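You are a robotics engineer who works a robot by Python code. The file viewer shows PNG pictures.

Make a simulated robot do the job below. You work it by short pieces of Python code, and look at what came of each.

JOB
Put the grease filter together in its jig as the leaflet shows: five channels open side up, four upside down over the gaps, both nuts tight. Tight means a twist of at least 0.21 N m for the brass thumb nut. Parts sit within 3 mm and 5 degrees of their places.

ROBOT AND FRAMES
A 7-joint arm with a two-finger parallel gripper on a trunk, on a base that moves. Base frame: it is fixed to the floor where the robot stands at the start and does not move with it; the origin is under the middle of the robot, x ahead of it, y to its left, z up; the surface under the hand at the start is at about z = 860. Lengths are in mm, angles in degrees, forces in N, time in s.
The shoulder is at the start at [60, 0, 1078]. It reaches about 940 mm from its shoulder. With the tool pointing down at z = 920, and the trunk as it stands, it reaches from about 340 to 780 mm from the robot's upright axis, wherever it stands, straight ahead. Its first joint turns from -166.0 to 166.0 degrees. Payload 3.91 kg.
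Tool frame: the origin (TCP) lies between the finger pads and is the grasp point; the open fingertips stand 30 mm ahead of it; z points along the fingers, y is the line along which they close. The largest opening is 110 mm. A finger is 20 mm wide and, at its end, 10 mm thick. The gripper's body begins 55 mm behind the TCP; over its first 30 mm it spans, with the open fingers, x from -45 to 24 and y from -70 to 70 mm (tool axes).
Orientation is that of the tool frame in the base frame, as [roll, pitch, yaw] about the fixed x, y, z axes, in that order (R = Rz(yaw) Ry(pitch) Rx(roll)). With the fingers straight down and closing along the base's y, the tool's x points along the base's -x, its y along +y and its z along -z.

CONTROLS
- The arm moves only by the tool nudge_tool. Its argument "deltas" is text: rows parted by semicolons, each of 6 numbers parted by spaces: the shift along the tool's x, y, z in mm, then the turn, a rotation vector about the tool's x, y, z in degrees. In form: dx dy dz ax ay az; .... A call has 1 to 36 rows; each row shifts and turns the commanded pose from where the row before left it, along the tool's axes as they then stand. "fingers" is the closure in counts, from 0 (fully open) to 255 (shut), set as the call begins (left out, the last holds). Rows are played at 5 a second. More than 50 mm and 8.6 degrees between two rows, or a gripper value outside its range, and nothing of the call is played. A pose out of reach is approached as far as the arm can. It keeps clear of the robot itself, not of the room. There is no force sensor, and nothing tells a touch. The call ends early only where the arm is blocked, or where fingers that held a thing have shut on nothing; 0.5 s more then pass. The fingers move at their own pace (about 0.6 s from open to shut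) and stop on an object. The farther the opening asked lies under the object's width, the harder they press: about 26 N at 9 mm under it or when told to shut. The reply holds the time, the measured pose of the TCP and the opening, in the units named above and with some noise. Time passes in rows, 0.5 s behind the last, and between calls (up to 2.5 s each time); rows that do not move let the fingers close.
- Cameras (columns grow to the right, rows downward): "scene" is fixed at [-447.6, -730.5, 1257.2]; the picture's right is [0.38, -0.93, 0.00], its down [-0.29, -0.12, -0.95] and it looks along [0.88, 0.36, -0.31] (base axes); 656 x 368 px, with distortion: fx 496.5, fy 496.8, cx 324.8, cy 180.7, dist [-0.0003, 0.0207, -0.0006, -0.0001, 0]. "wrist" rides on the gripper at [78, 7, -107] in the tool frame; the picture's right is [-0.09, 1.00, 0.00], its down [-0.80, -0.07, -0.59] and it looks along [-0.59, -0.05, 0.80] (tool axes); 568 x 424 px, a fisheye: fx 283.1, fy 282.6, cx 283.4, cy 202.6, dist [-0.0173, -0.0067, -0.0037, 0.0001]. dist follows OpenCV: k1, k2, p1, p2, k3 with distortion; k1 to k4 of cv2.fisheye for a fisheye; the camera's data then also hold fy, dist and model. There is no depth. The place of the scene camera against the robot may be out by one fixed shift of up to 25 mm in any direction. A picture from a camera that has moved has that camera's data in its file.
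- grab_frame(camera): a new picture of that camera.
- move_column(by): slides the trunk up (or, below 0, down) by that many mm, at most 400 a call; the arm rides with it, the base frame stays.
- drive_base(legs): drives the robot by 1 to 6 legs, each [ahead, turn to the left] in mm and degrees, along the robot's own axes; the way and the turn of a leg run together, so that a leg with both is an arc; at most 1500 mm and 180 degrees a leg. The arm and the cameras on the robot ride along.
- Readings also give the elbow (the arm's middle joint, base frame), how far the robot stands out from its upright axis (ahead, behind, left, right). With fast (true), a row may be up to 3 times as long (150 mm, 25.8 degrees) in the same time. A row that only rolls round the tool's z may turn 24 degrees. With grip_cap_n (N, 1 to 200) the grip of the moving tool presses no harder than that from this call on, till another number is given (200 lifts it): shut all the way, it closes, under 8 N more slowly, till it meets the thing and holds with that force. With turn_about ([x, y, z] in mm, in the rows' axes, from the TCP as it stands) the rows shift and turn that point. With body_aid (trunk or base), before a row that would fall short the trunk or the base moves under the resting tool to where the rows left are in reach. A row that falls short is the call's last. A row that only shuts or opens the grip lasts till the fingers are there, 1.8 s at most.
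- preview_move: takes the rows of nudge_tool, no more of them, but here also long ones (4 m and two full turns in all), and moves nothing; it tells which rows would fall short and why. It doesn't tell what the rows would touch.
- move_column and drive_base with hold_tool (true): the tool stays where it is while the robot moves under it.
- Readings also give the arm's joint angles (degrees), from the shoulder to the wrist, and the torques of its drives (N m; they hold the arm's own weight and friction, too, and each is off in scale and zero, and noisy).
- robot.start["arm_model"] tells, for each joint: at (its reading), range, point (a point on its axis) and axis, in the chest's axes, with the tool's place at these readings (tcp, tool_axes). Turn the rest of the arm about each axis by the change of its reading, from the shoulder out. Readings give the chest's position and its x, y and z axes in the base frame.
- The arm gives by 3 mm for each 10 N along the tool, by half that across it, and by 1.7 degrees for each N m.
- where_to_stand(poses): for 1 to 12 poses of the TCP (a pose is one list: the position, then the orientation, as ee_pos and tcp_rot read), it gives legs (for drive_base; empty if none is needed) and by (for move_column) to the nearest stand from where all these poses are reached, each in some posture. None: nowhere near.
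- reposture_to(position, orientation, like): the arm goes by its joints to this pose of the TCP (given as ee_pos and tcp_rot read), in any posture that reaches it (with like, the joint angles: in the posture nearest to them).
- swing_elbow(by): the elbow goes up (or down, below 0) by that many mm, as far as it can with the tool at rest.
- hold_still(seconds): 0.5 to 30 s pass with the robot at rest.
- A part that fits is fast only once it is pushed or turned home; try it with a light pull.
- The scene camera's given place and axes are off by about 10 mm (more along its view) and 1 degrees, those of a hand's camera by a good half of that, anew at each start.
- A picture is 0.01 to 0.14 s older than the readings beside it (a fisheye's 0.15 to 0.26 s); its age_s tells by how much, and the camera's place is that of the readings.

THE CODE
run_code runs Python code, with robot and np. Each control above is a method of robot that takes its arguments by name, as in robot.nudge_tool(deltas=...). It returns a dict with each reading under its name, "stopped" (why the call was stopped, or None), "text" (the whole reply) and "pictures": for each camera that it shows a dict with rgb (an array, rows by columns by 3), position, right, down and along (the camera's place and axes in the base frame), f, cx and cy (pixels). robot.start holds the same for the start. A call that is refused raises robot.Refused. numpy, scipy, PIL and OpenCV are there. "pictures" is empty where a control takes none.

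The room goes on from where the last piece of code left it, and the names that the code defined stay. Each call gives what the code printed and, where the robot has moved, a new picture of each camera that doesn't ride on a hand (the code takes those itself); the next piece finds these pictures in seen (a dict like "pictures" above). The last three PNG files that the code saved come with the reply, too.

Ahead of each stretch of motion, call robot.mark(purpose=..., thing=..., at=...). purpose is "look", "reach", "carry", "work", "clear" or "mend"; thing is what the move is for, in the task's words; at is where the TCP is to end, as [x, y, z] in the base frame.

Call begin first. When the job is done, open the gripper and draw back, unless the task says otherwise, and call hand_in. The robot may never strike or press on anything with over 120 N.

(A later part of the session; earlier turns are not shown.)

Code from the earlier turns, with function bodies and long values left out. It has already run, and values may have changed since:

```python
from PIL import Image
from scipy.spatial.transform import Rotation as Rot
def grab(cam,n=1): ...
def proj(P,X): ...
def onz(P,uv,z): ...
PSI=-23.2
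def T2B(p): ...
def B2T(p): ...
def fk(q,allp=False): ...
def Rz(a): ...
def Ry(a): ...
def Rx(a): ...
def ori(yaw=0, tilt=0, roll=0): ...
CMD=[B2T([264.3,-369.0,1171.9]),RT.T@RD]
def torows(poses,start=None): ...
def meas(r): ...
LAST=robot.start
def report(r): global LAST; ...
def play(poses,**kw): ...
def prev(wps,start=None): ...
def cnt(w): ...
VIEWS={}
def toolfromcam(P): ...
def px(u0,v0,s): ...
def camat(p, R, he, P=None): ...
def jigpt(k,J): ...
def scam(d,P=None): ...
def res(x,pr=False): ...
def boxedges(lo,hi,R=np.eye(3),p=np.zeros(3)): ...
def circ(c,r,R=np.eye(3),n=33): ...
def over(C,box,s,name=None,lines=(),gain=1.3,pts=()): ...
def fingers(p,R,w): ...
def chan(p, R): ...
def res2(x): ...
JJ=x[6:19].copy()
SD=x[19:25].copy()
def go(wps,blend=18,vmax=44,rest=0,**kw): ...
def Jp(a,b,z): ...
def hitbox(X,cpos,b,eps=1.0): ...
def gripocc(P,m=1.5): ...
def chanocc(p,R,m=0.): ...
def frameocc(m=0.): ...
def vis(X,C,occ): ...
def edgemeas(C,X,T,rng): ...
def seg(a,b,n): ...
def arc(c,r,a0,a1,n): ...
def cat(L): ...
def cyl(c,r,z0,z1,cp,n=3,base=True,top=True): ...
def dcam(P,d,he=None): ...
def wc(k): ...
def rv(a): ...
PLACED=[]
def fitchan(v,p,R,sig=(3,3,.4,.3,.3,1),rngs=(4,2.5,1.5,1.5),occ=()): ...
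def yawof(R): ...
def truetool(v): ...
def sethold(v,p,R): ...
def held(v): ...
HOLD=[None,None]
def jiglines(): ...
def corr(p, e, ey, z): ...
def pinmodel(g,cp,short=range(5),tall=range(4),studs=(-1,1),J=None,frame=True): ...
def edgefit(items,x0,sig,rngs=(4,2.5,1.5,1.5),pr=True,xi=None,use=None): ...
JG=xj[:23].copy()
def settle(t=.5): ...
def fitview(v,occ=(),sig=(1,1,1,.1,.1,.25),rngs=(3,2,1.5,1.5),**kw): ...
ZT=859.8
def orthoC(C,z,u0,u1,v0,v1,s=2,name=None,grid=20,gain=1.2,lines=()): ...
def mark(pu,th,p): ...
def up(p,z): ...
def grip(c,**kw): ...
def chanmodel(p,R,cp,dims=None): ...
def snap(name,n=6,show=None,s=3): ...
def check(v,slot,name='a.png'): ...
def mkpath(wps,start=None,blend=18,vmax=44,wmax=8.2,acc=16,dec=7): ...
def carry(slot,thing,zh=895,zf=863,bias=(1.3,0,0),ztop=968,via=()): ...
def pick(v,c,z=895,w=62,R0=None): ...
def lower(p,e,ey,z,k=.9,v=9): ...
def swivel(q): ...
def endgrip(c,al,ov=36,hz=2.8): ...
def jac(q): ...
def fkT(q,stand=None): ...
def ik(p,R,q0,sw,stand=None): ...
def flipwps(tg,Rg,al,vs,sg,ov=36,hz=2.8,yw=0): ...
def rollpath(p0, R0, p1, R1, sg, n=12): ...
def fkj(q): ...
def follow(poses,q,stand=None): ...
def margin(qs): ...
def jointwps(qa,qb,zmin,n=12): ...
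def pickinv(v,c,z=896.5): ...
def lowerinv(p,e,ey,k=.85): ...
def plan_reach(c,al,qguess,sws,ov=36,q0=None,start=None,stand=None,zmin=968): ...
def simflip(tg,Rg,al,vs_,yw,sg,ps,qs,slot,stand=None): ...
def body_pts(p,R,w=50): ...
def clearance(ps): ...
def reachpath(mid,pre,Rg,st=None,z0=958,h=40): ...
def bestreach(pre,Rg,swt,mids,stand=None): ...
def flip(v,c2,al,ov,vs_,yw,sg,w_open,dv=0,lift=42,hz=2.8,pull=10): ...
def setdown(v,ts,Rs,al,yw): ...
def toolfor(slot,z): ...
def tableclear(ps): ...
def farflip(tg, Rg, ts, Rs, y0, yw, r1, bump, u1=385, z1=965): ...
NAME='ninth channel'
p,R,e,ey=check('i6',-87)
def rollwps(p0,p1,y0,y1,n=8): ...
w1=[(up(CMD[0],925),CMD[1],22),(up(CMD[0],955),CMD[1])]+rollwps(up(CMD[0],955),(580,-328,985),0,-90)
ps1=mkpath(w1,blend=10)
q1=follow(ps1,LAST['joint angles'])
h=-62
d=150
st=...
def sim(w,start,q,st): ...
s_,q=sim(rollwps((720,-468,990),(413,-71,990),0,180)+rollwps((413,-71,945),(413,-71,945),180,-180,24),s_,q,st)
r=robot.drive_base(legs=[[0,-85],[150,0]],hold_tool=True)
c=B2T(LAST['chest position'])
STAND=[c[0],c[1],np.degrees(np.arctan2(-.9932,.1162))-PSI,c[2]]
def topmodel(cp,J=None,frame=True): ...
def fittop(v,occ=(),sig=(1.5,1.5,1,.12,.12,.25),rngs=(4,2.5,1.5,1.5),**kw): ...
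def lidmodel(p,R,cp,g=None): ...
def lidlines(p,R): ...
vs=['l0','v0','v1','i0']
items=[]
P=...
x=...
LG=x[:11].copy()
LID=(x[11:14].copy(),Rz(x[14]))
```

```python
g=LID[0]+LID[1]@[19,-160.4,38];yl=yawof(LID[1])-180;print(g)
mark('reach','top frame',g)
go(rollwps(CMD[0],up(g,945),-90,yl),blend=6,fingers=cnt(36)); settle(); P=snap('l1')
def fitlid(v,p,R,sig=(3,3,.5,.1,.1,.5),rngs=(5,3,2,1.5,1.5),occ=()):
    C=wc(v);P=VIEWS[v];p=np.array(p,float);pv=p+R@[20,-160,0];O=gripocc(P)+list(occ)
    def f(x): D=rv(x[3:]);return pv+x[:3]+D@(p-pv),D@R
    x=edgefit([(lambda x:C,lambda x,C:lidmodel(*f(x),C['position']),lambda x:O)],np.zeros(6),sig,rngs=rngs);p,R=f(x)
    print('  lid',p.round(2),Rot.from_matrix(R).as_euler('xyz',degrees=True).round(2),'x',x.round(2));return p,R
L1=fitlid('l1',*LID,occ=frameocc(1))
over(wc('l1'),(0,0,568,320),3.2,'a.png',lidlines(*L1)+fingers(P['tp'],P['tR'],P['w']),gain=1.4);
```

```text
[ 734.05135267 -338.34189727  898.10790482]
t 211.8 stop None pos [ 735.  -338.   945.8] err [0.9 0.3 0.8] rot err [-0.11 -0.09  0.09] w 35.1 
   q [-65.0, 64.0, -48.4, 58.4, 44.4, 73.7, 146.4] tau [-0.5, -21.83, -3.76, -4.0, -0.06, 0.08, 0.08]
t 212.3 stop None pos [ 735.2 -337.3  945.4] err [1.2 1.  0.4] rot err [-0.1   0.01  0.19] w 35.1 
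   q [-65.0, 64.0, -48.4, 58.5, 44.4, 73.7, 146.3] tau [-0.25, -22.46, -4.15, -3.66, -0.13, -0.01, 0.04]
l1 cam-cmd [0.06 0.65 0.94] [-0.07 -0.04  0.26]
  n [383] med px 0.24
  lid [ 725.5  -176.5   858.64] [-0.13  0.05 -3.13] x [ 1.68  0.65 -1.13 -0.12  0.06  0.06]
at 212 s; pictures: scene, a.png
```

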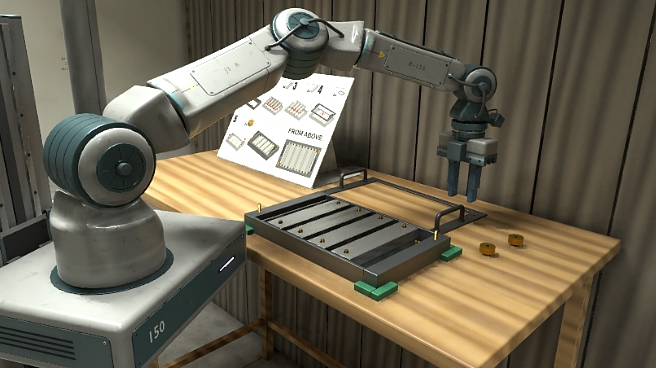

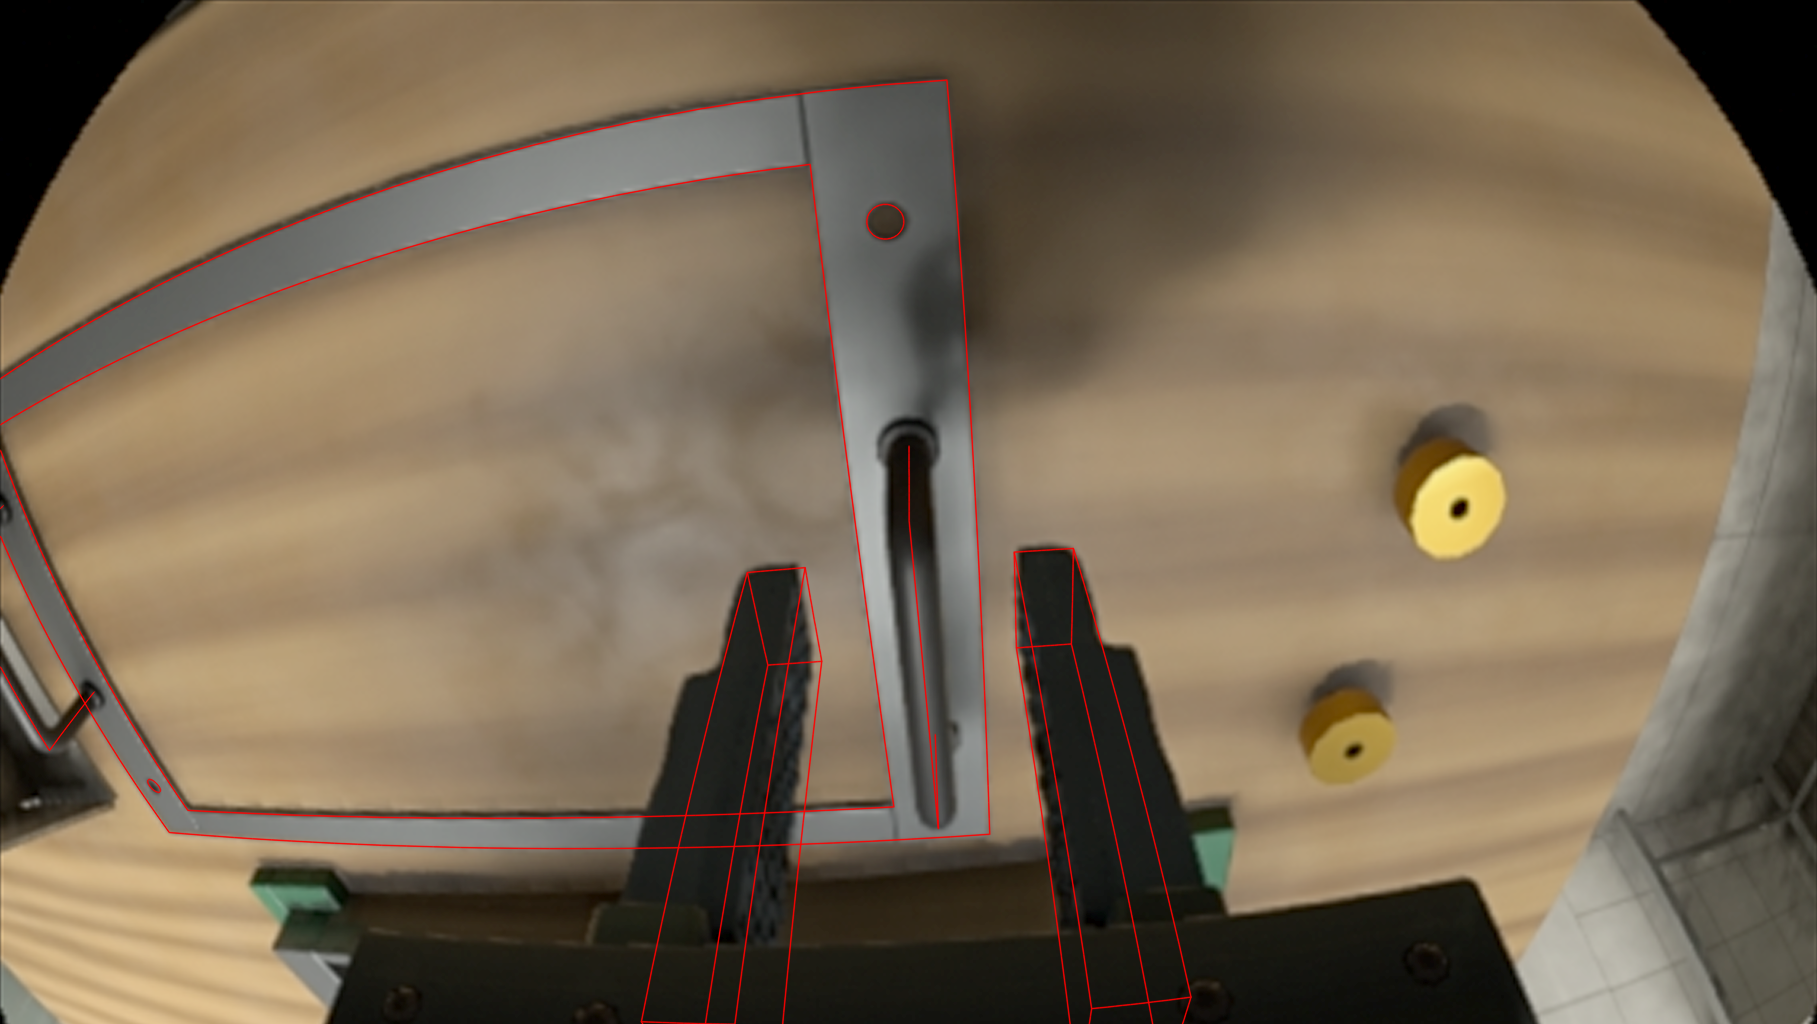

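```python
g=up(L1[0]+L1[1]@[19,-160.4,0]-(P['tp']-CMD[0])*.6,897.3)
go([(g,ori(yl))],vmax=16); grip(255); settle(); P=snap('l2')
L2=fitlid('l2',*L1,occ=frameocc(1)); sethold('l2',*L2); print(HOLD[0])
assert 6<P['w']<11
mark('carry','top frame',Jp(19,-160,928))
go([(up(g,930),ori(yl))],vmax=9); settle(); P=snap('l3')
over(wc('l3'),(0,0,568,320),3.2,'a.png',lidlines(*held('l3')),gain=1.4)
over(scam(SD,grab('scene',8)),(230,130,540,290),6,'b.png',lidlines(*held('l3')));
```

```text
t 213.7 stop None pos [ 735.9 -337.4  897.9] err [0.4 0.7 0.6] rot err [-0.1   0.01  0.19] w 35.1 
   q [-64.5, 67.3, -46.5, 59.3, 45.5, 69.5, 145.7] tau [0.0, -22.37, -3.88, -3.83, -0.09, -0.04, 0.05]
t 215.1 stop None pos [ 735.6 -337.3  897.8] err [0.1 0.7 0.5] rot err [-0.    0.    0.19] w 9.9 
   q [-64.5, 67.2, -46.4, 59.4, 45.5, 69.5, 145.7] tau [0.32, -23.89, -4.55, -3.93, -0.11, -0.16, 0.04]
t 215.6 stop None pos [ 735.5 -337.4  897.8] err [0.  0.6 0.5] rot err [-0.1   0.01  0.19] w 9.9 
   q [-64.5, 67.2, -46.4, 59.4, 45.5, 69.5, 145.7] tau [0.33, -23.58, -4.49, -3.95, -0.16, -0.1, 0.06]
l2 cam-cmd [-0.16  0.    2.47] [-0.01 -0.02  0.17]
  n [201] med px 0.24
  lid [ 725.72 -176.28  858.54] [-0.07  0.07 -3.16] x [ 0.13  0.21 -0.27  0.06  0.01 -0.03]
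[ -18.34930762 -160.82290502   39.65182817]
t 217.8 stop None pos [ 734.7 -338.6  930.9] err [-0.8 -0.5  0.9] rot err [-0.21 -0.19  0.19] w 9.9 
   q [-64.8, 64.6, -47.1, 59.3, 44.1, 71.7, 146.1] tau [0.05, -24.37, -4.11, -4.5, 0.28, 0.48, 0.08]
t 218.3 stop None pos [ 734.8 -338.7  930.8] err [-0.7 -0.7  0.8] rot err [-0.11 -0.19  0.19] w 9.9 
   q [-64.7, 64.6, -47.1, 59.3, 44.1, 71.7, 146.1] tau [-0.05, -24.17, -4.08, -4.33, 0.32, 0.4, 0.08]
l3 cam-cmd [-2.2  -0.19  1.81] [-0.09 -0.2   0.17]
at 218 s; pictures: scene, a.png, b.png
```

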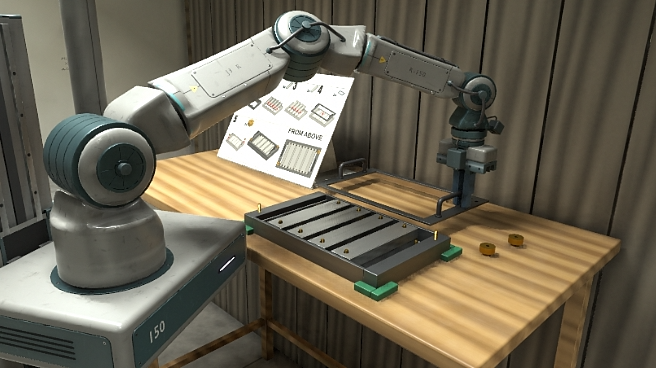

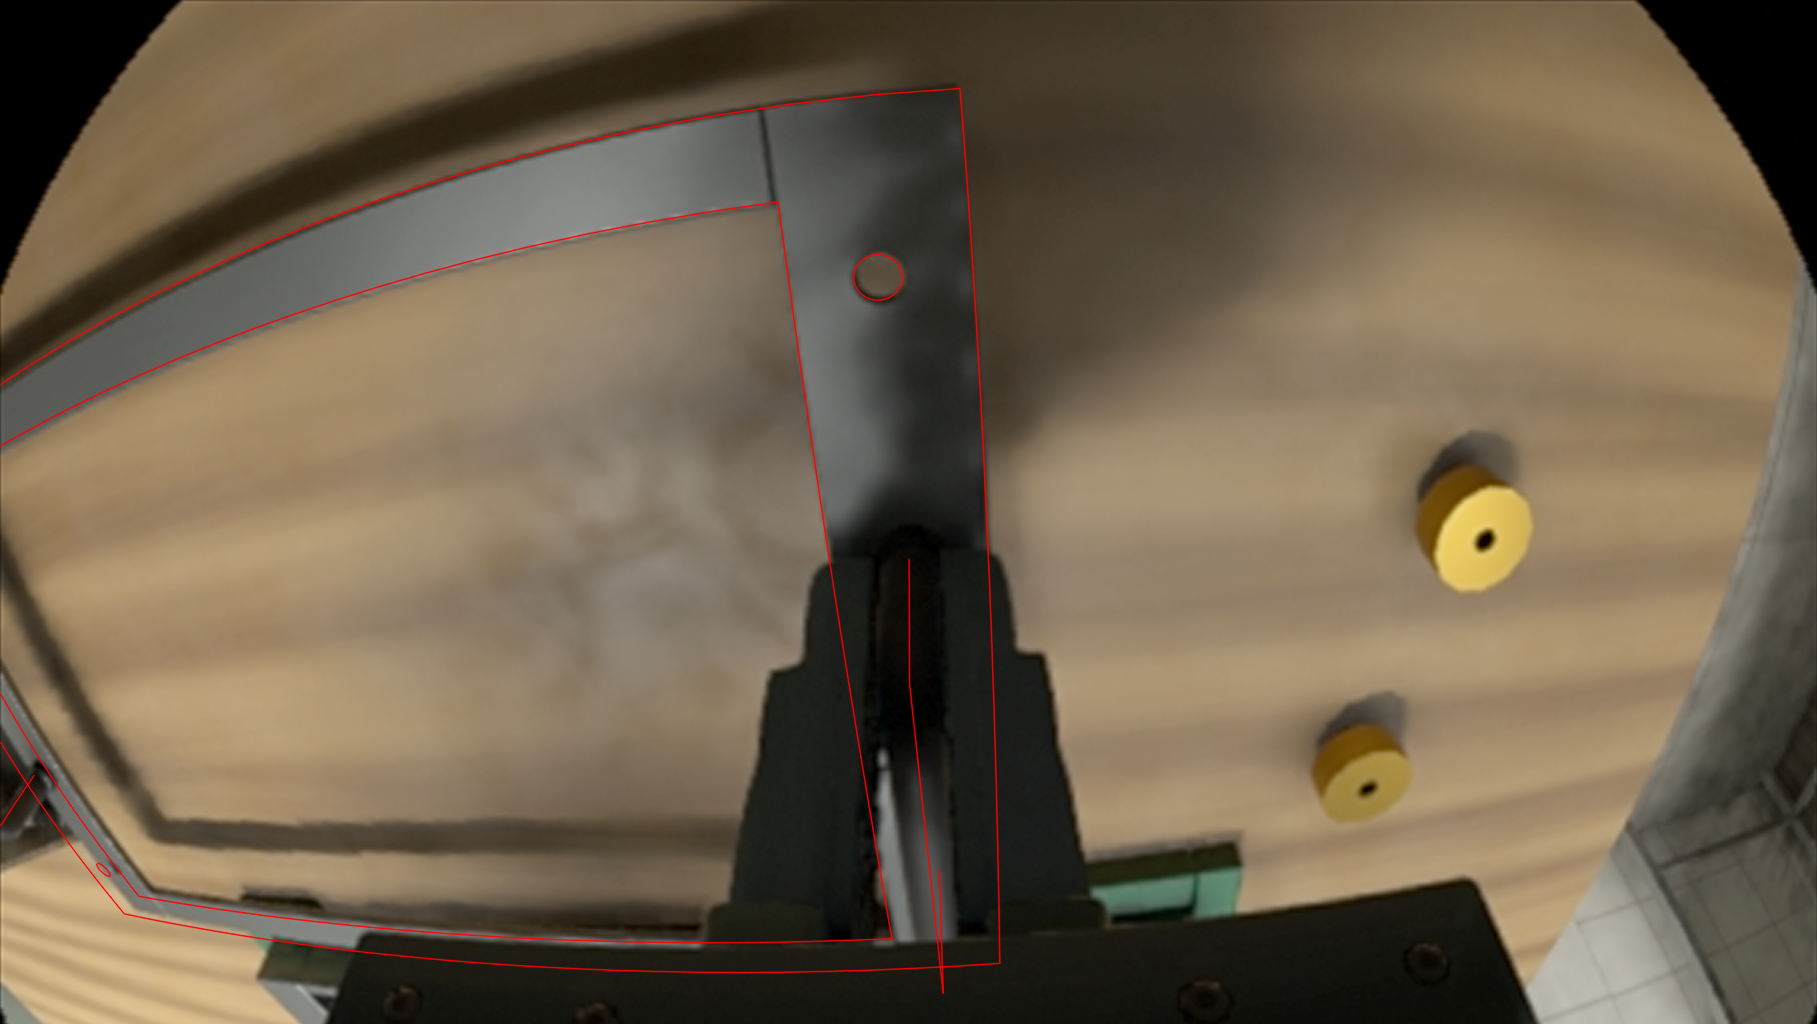

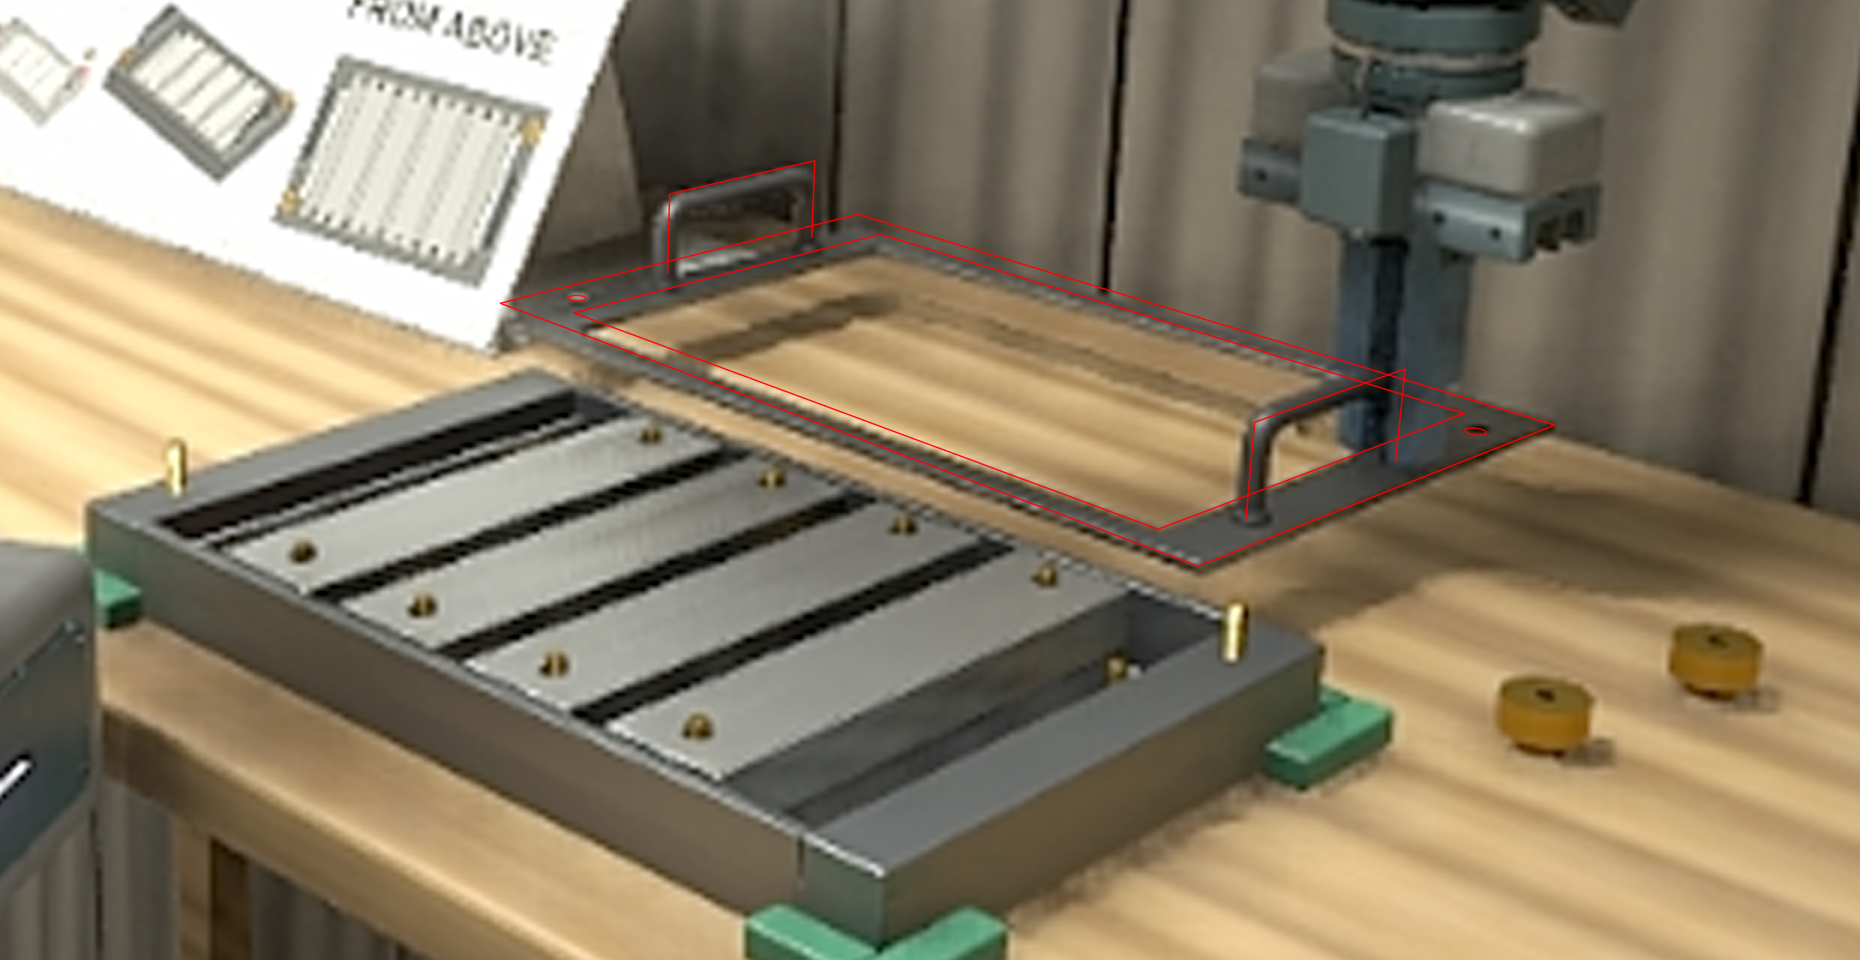

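```python
p,R=held('l3');pv=p+R@[20,-160,15];D=Rx(-.9);L3=fitlid('l3',pv+D@(p-pv),D@R,sig=(1,1,.5,1,.5,.5)); sethold('l3',*L3)
SRs=Jp(75,-160,909);SLs=Jp(-75,160,909)
def lidtool(z,tilt):
    R=Rz(JJ[2])@Rx(tilt);p=up(SRs,z)-R@[75,-160,0];tR=R@HOLD[1].T;return p-tR@HOLD[0],tR
t,Rt=lidtool(917,.9);t=t+[1.5,.5,0];print(t,Rot.from_matrix(Rt@ori(-180).T).as_rotvec(degrees=True))
go([(up(CMD[0],978),Rz(-3)@Rt),(up(t,978),Rt),(t,Rt)],vmax=26,blend=9); settle(); P=snap('l4')
def lidocc(p,R,m=1.):
    o=[((-104-m,s*160.5-14-m,-m),(104+m,s*160.5+14+m,3+m),R,p) for s in(-1,1)]+[((s*96-7.5-m,-174,-m),(s*96+7.5+m,174,3+m),R,p) for s in(-1,1)]
    return o+[((-66,-167,0),(31,-154,44),R,p)]
def lidcheck(v,zoom=True):
    fittop(v,lidocc(*held(v)),sig=(2,2,1,.15,.15,.3));p,R=fitlid(v,*held(v),sig=(.5,.5,.3,.5,.3,.3),rngs=(2,1.5,1.2));sethold(v,p,R)
    hn=p+R@[75,-160,0];hf=p+R@[-75,160,0];print('  near hole-stud',(hn-SRs).round(2),'far',(hf-SLs).round(2))
    C=wc(v);L=lidlines(p,R)+[circ(s,2.4) for s in(SRs,SLs)]+[circ(up(s,890.3),2.9) for s in(SRs,SLs)]
    over(C,(0,0,400,320),4,'a.png',L+[circ(Jp(80*s,(i-1.5)*58,JG[15]),2.4) for s in(-1,1) for i in range(4)],gain=1.3)
    ims=[]
    for h in(hn,hf):
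        q=proj(C,h).round();b=(q[0]-20,q[1]-20,q[0]+20,q[1]+20);ims.append(np.vstack([over(C,b,14,None,[],1.5),over(C,b,14,None,L,1.5)]))
    S=scam(SD,grab('scene',8));q=proj(S,hf).round();b=(q[0]-20,q[1]-20,q[0]+20,q[1]+20);q=proj(S,hn).round();b2=(q[0]-20,q[1]-20,q[0]+20,q[1]+20)
    ims.append(np.vstack([over(S,b,14,None,[],1.3),over(S,b2,14,None,[],1.3)]));Image.fromarray(np.hstack(ims)).save('b.png')
    return p,R,hn,hf
p,R,hn,hf=lidcheck('l4')
```

```text
n [213] med px 0.22
  lid [ 723.17 -177.46  888.14] [-0.87 -0.03 -2.63] x [-0.23 -0.3  -0.7   0.12  0.08  0.53]
[ 508.85793438 -391.8705169   957.25570231] [ 1.71593065 -0.1021874  -0.40573767]
t 221.5 stop None pos [ 508.4 -392.6  958.4] err [-0.5 -0.7  1.1] rot err [ 0.08 -0.    0.21] w 10.0 
   q [-68.9, 40.2, -52.7, 107.8, 41.4, 54.3, 116.1] tau [-0.66, -16.31, -3.94, -3.56, 0.17, 0.58, 0.07]
t 222.0 stop None pos [ 508.1 -392.5  958.1] err [-0.8 -0.6  0.8] rot err [-0.02 -0.1   0.11] w 10.0 
   q [-69.0, 40.2, -52.7, 108.0, 41.4, 54.1, 116.1] tau [-0.81, -16.18, -4.05, -3.73, 0.16, 0.72, 0.05]
l4 cam-cmd [-0.78  0.    1.44] [-0.02 -0.08  0.21]
  n [147] med px 0.26
  view corr [-2.31 -0.37  0.55  0.17  0.08 -0.12]
  n [185] med px 0.29
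  lid [ 485.54 -231.09  921.83] [ 1.02 -0.08  0.61] x [-0.05  0.04  0.72 -0.04 -0.1   0.59]
  near hole-stud [-1.39  0.64 10.11] far [-4.61 -0.94 15.56]
at 222 s; pictures: scene, a.png, b.png
```

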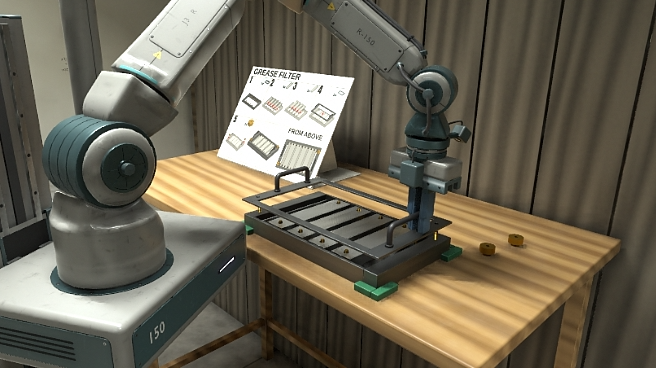

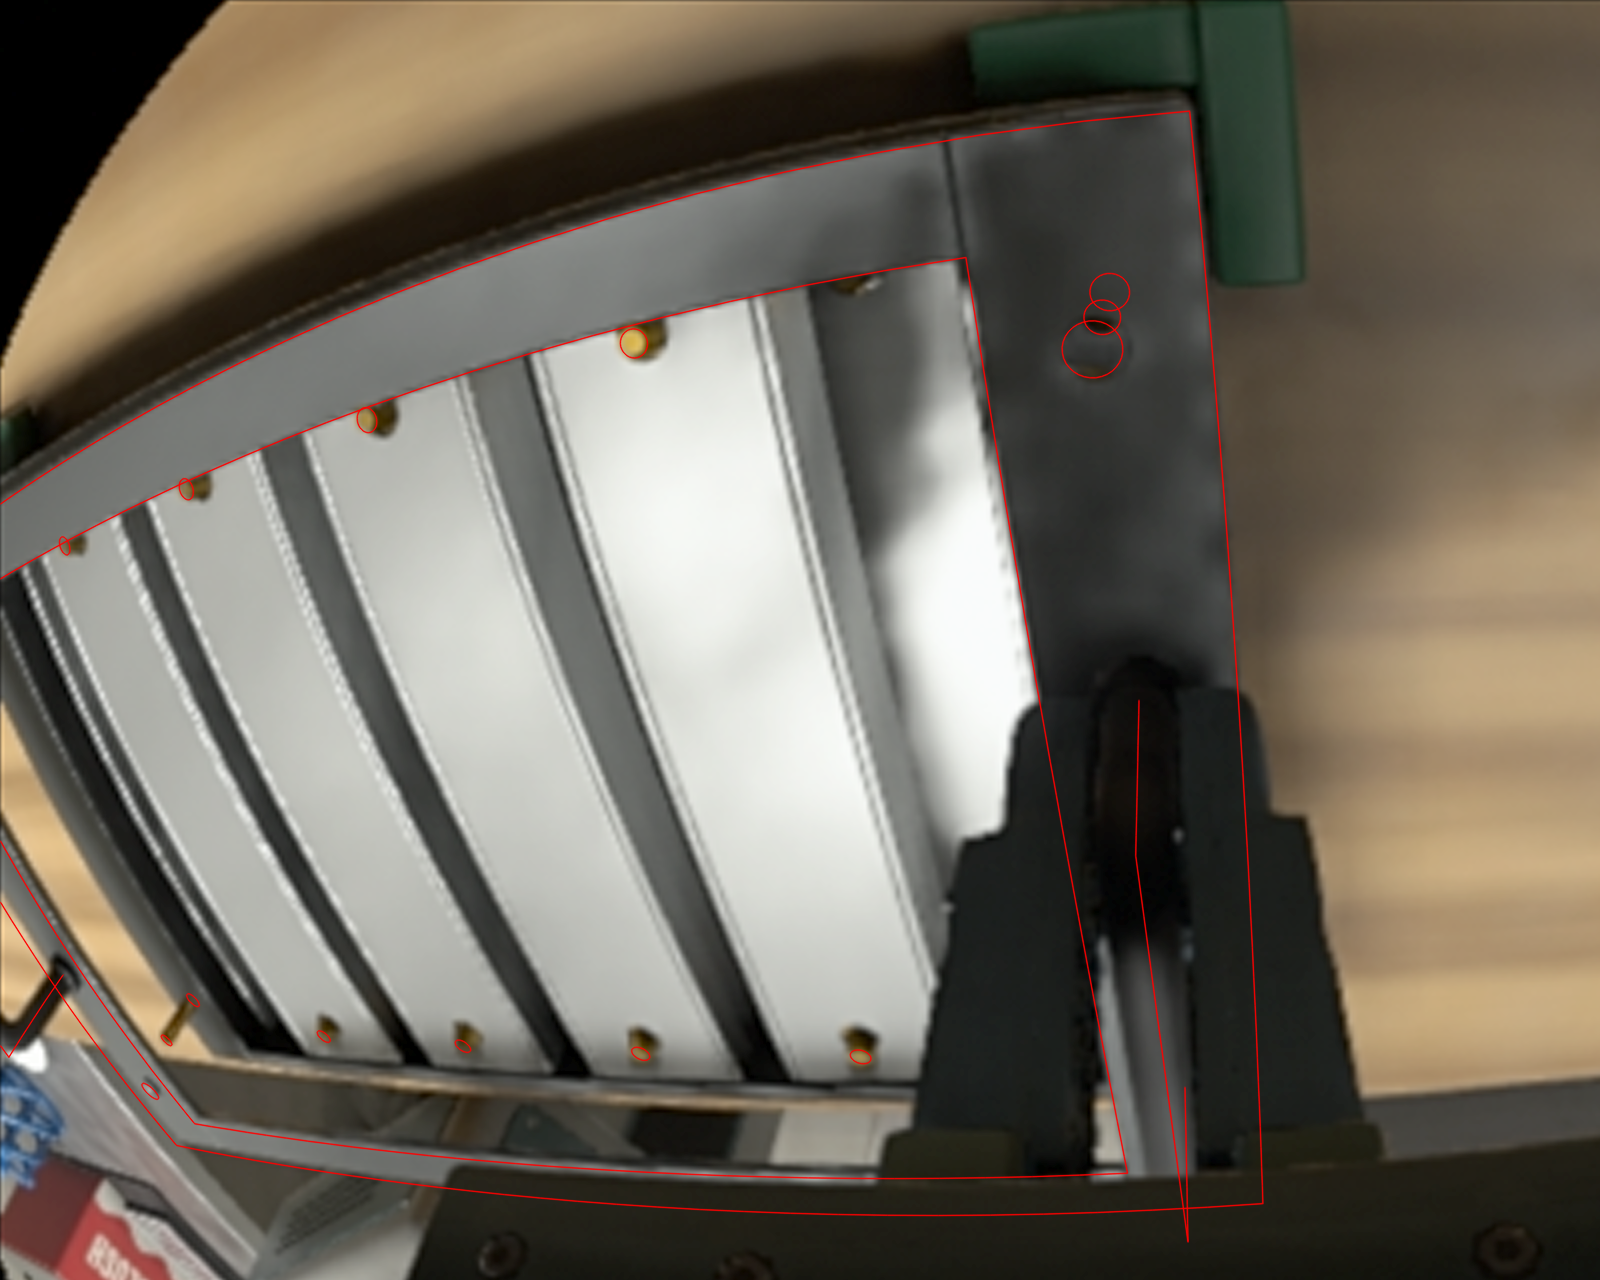

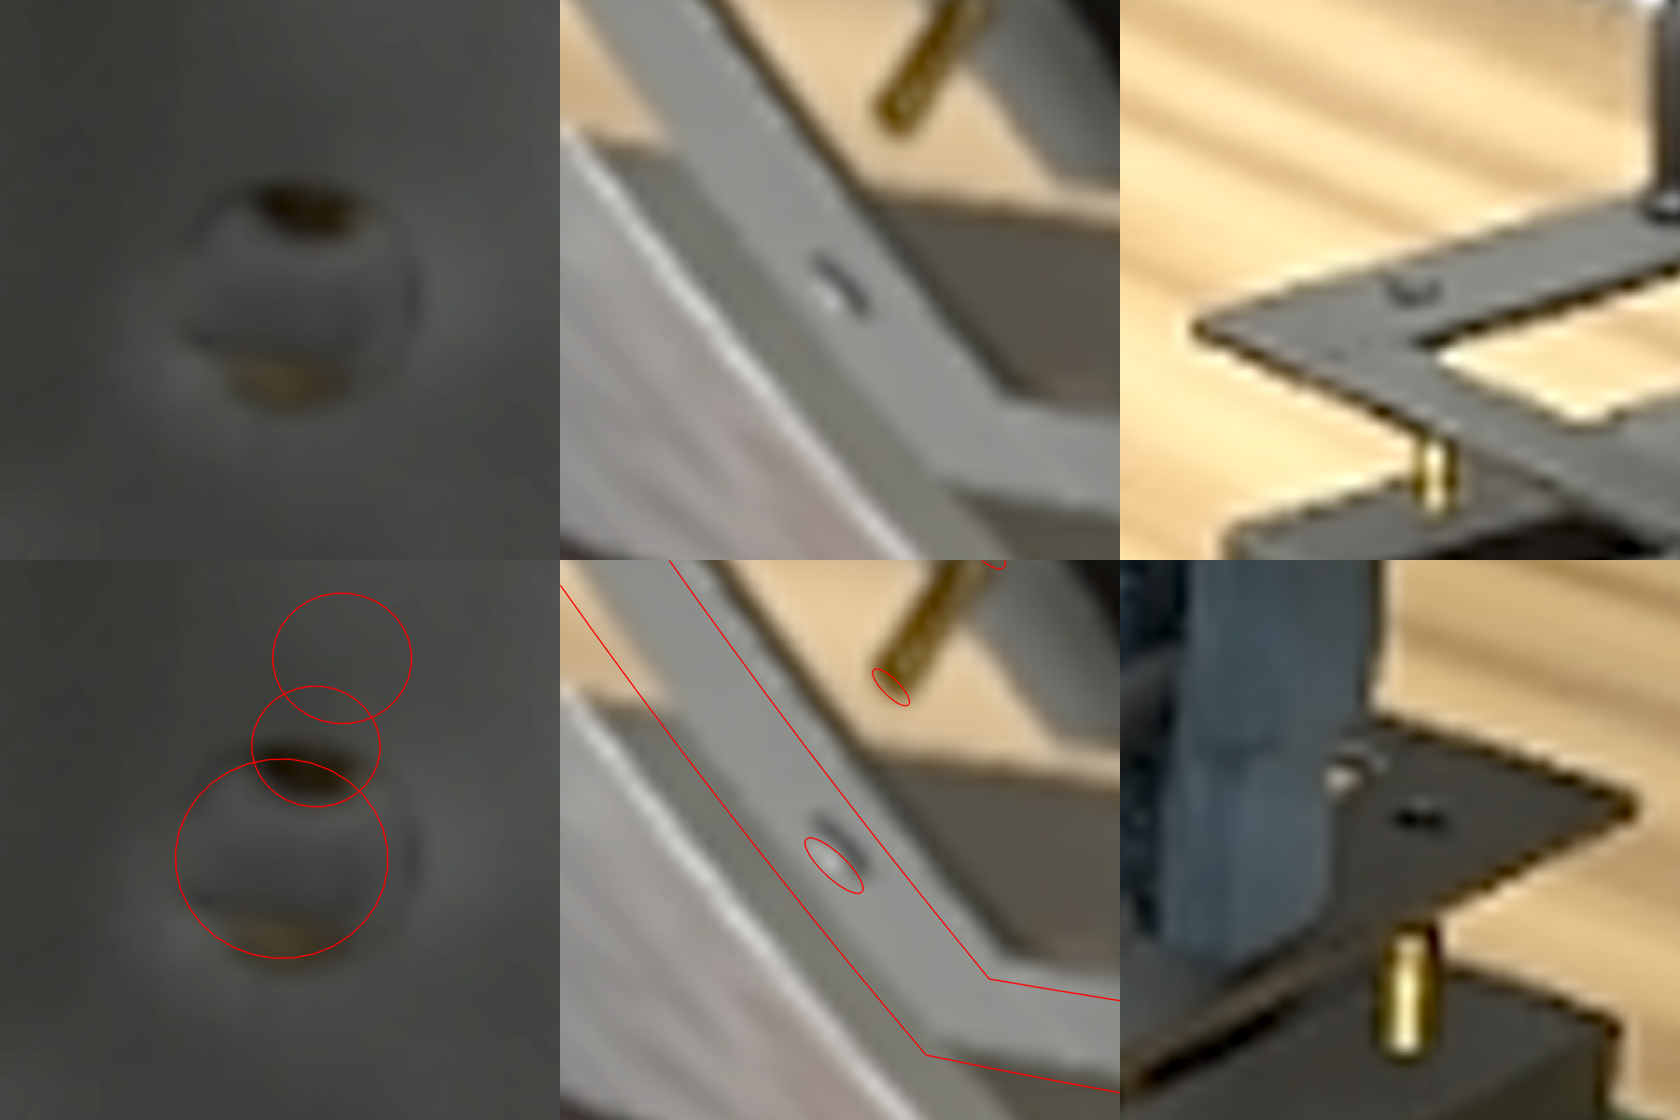

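```python
snap('l5',n=12); p,R,hn,hf=lidcheck('l5')
```

```text
l5 cam-cmd [-0.78  0.    1.44] [-0.02 -0.08  0.21]
  n [157] med px 0.3
  view corr [-2.26 -0.14  0.21  0.2   0.16 -0.1 ]
  n [182] med px 0.21
  lid [ 485.5  -230.95  921.91] [ 0.93 -0.01  0.64] x [ 0.05 -0.1   0.63 -0.11 -0.01  0.01]
  near hole-stud [-1.35  0.81 10.33] far [-4.73 -0.84 15.5 ]
at 222 s; pictures: a.png, b.png
```

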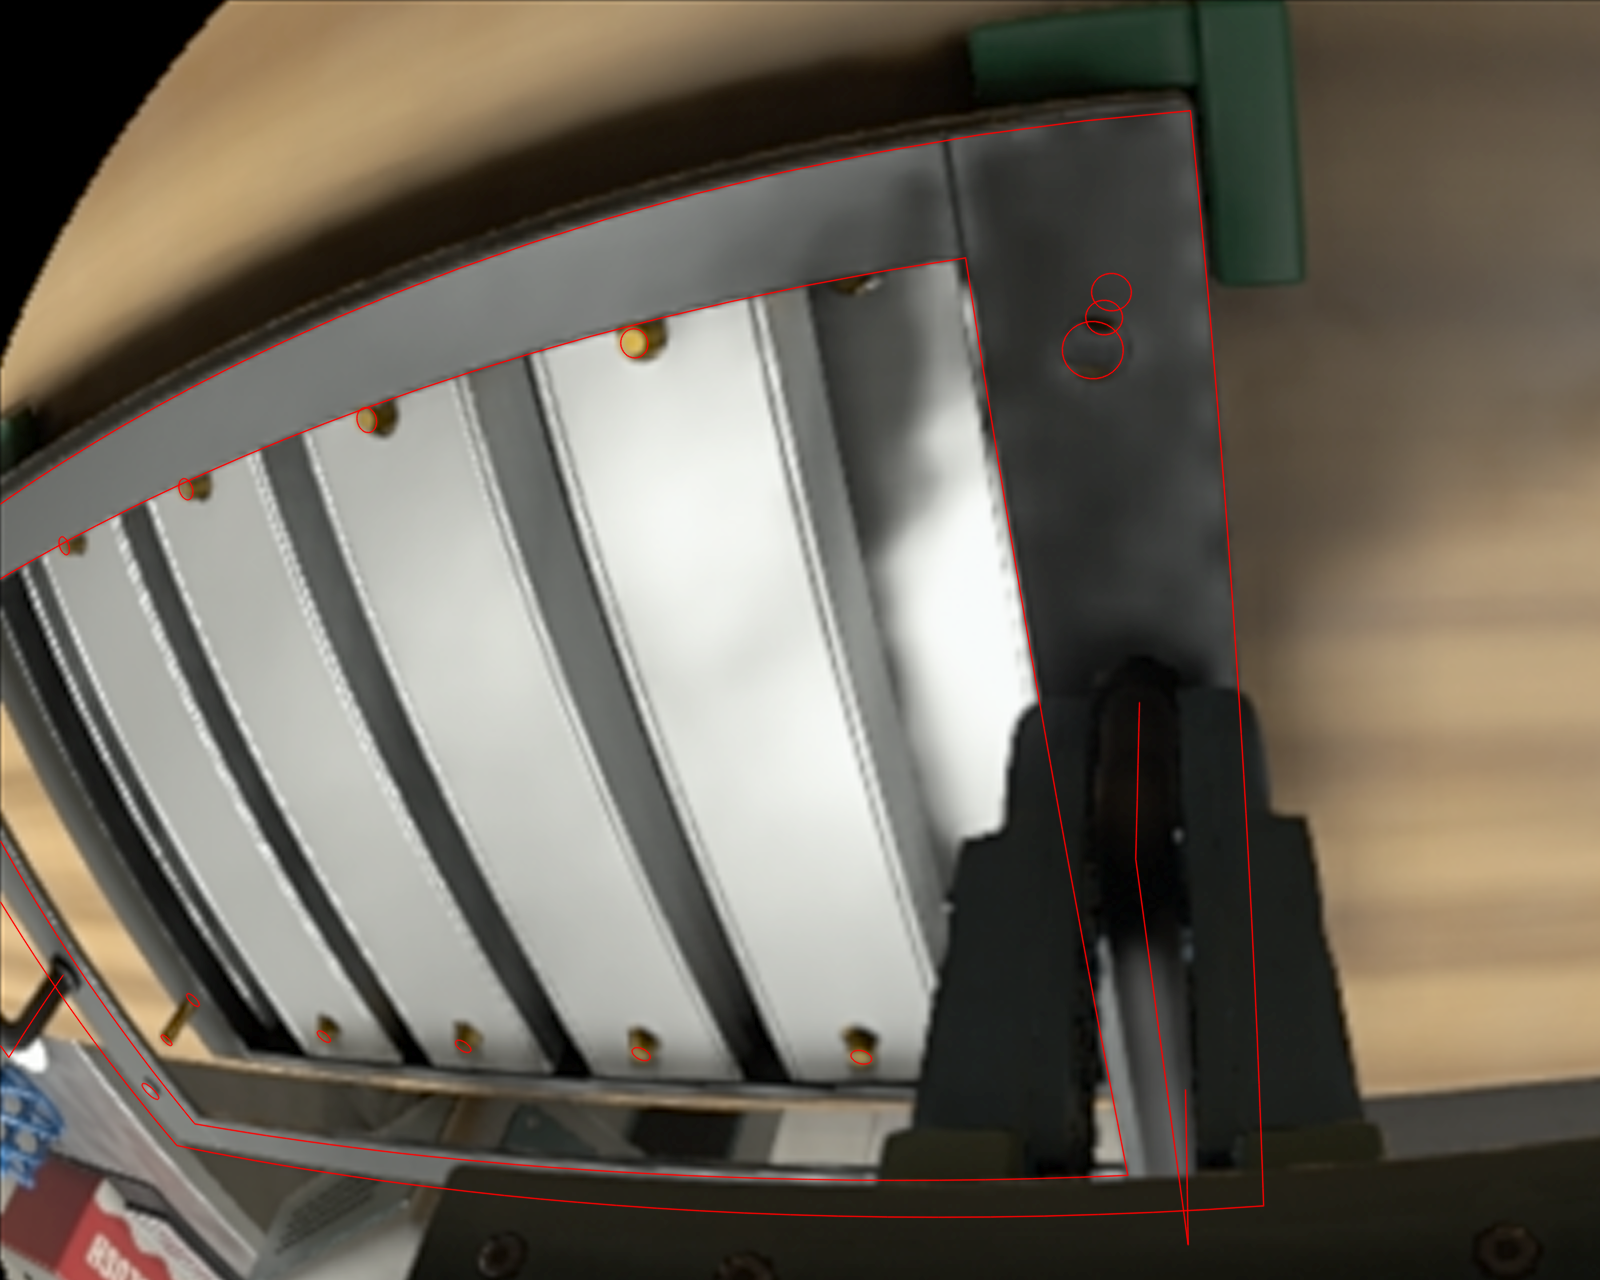

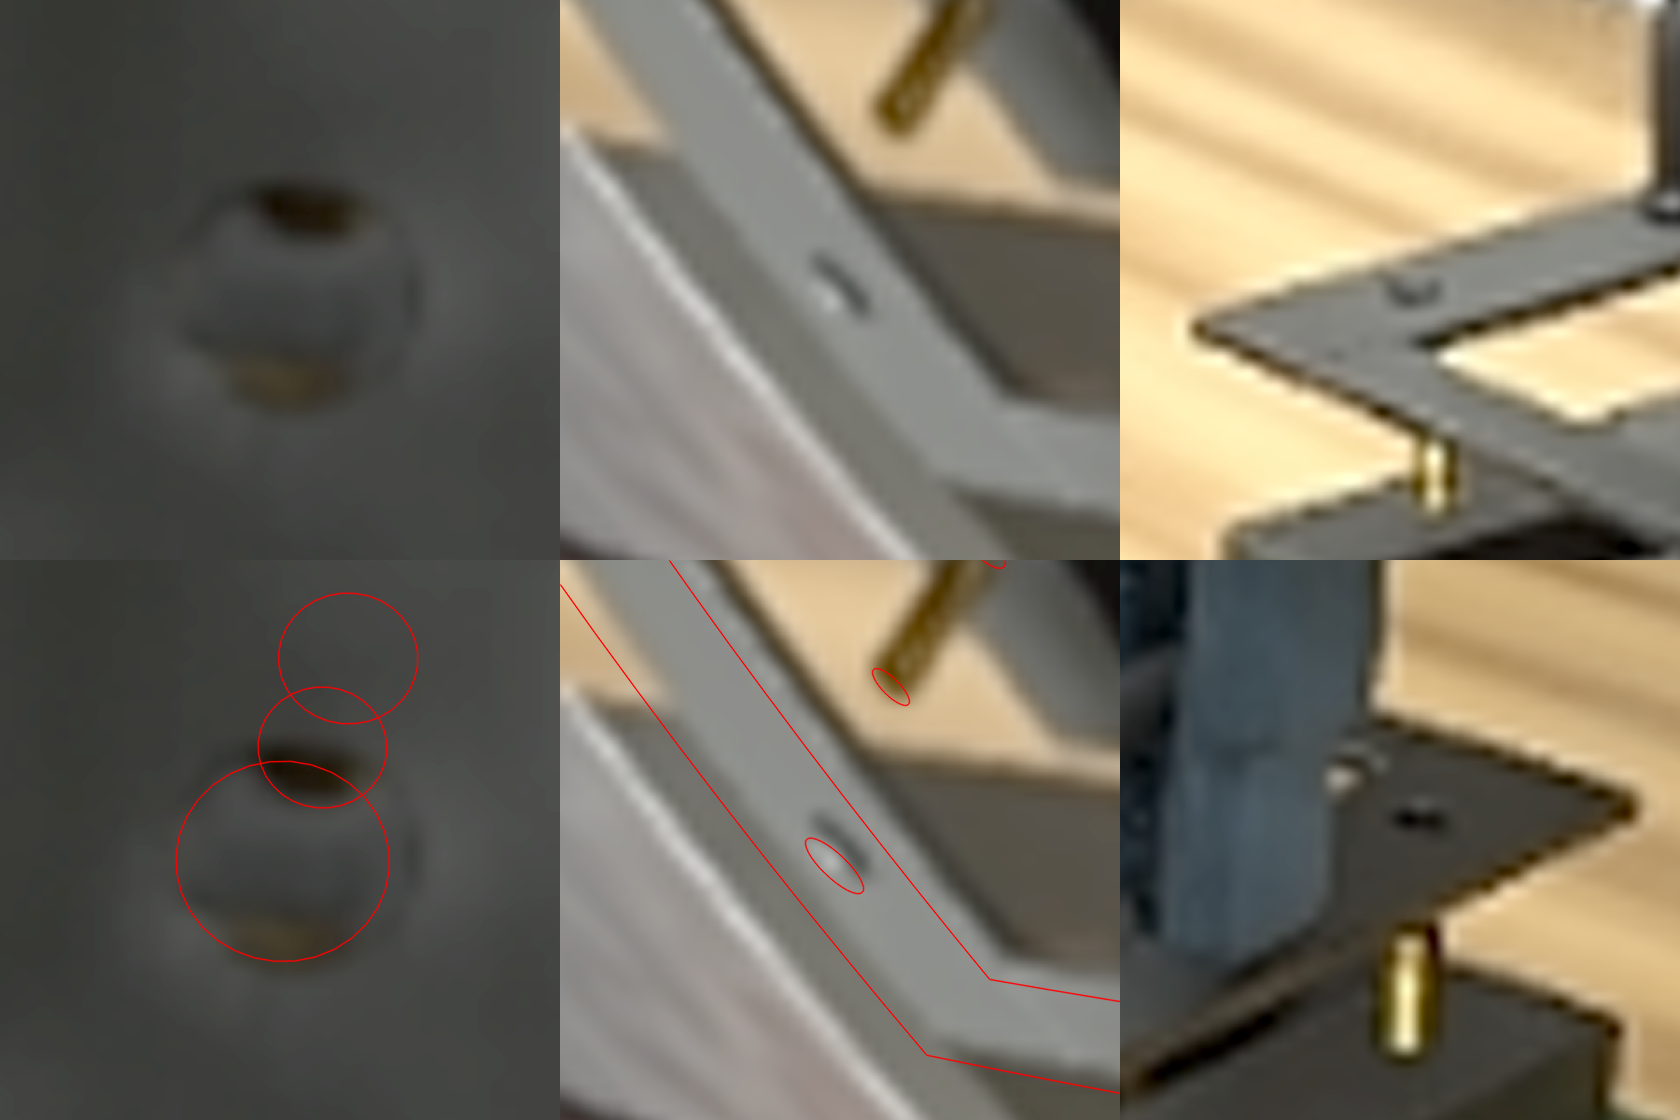

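```python
def lidmove(dp,rot,piv):
    D=rv(rot);pv=np.array(piv,float);return pv+np.array(dp)+D@(CMD[0]-pv),D@CMD[1]
pv=hn-VIEWS['l5']['d'][:3]
a,A=lidmove([1.3,-.4,-8],[0,0,-.58],pv)
go([(a,A,4)]);settle();snap('l6',n=12);p,R,hn,hf=lidcheck('l6')
```

```text
t 223.1 stop None pos [ 509.8 -390.2  948.3] err [-0.4  1.5 -1. ] rot err [-0.11  0.1   0.09] w 10.0 
   q [-68.8, 41.2, -52.1, 108.1, 42.3, 53.3, 116.3] tau [-0.33, -15.87, -4.08, -4.06, 0.02, 0.64, 0.07]
t 223.6 stop None pos [ 509.7 -390.2  948.5] err [-0.4  1.6 -0.8] rot err [-0.11  0.1   0.09] w 10.0 
   q [-68.8, 41.2, -52.1, 108.0, 42.2, 53.3, 116.3] tau [-0.07, -16.55, -3.91, -3.56, 0.06, 0.63, 0.06]
l6 cam-cmd [-0.68  0.26  0.03] [-0.05  0.06  0.21]
  n [120] med px 0.29
  view corr [-2.57 -0.29  1.22 -0.1   0.1  -0.28]
  n [188] med px 0.2
  lid [ 488.69 -229.72  913.22] [ 0.46 -0.01 -0.07] x [ 0.09  0.37  0.63 -0.13 -0.06  0.04]
  near hole-stud [-0.16  1.07  2.96] far [0.46 1.35 5.49]
at 224 s; pictures: scene, a.png, b.png
```

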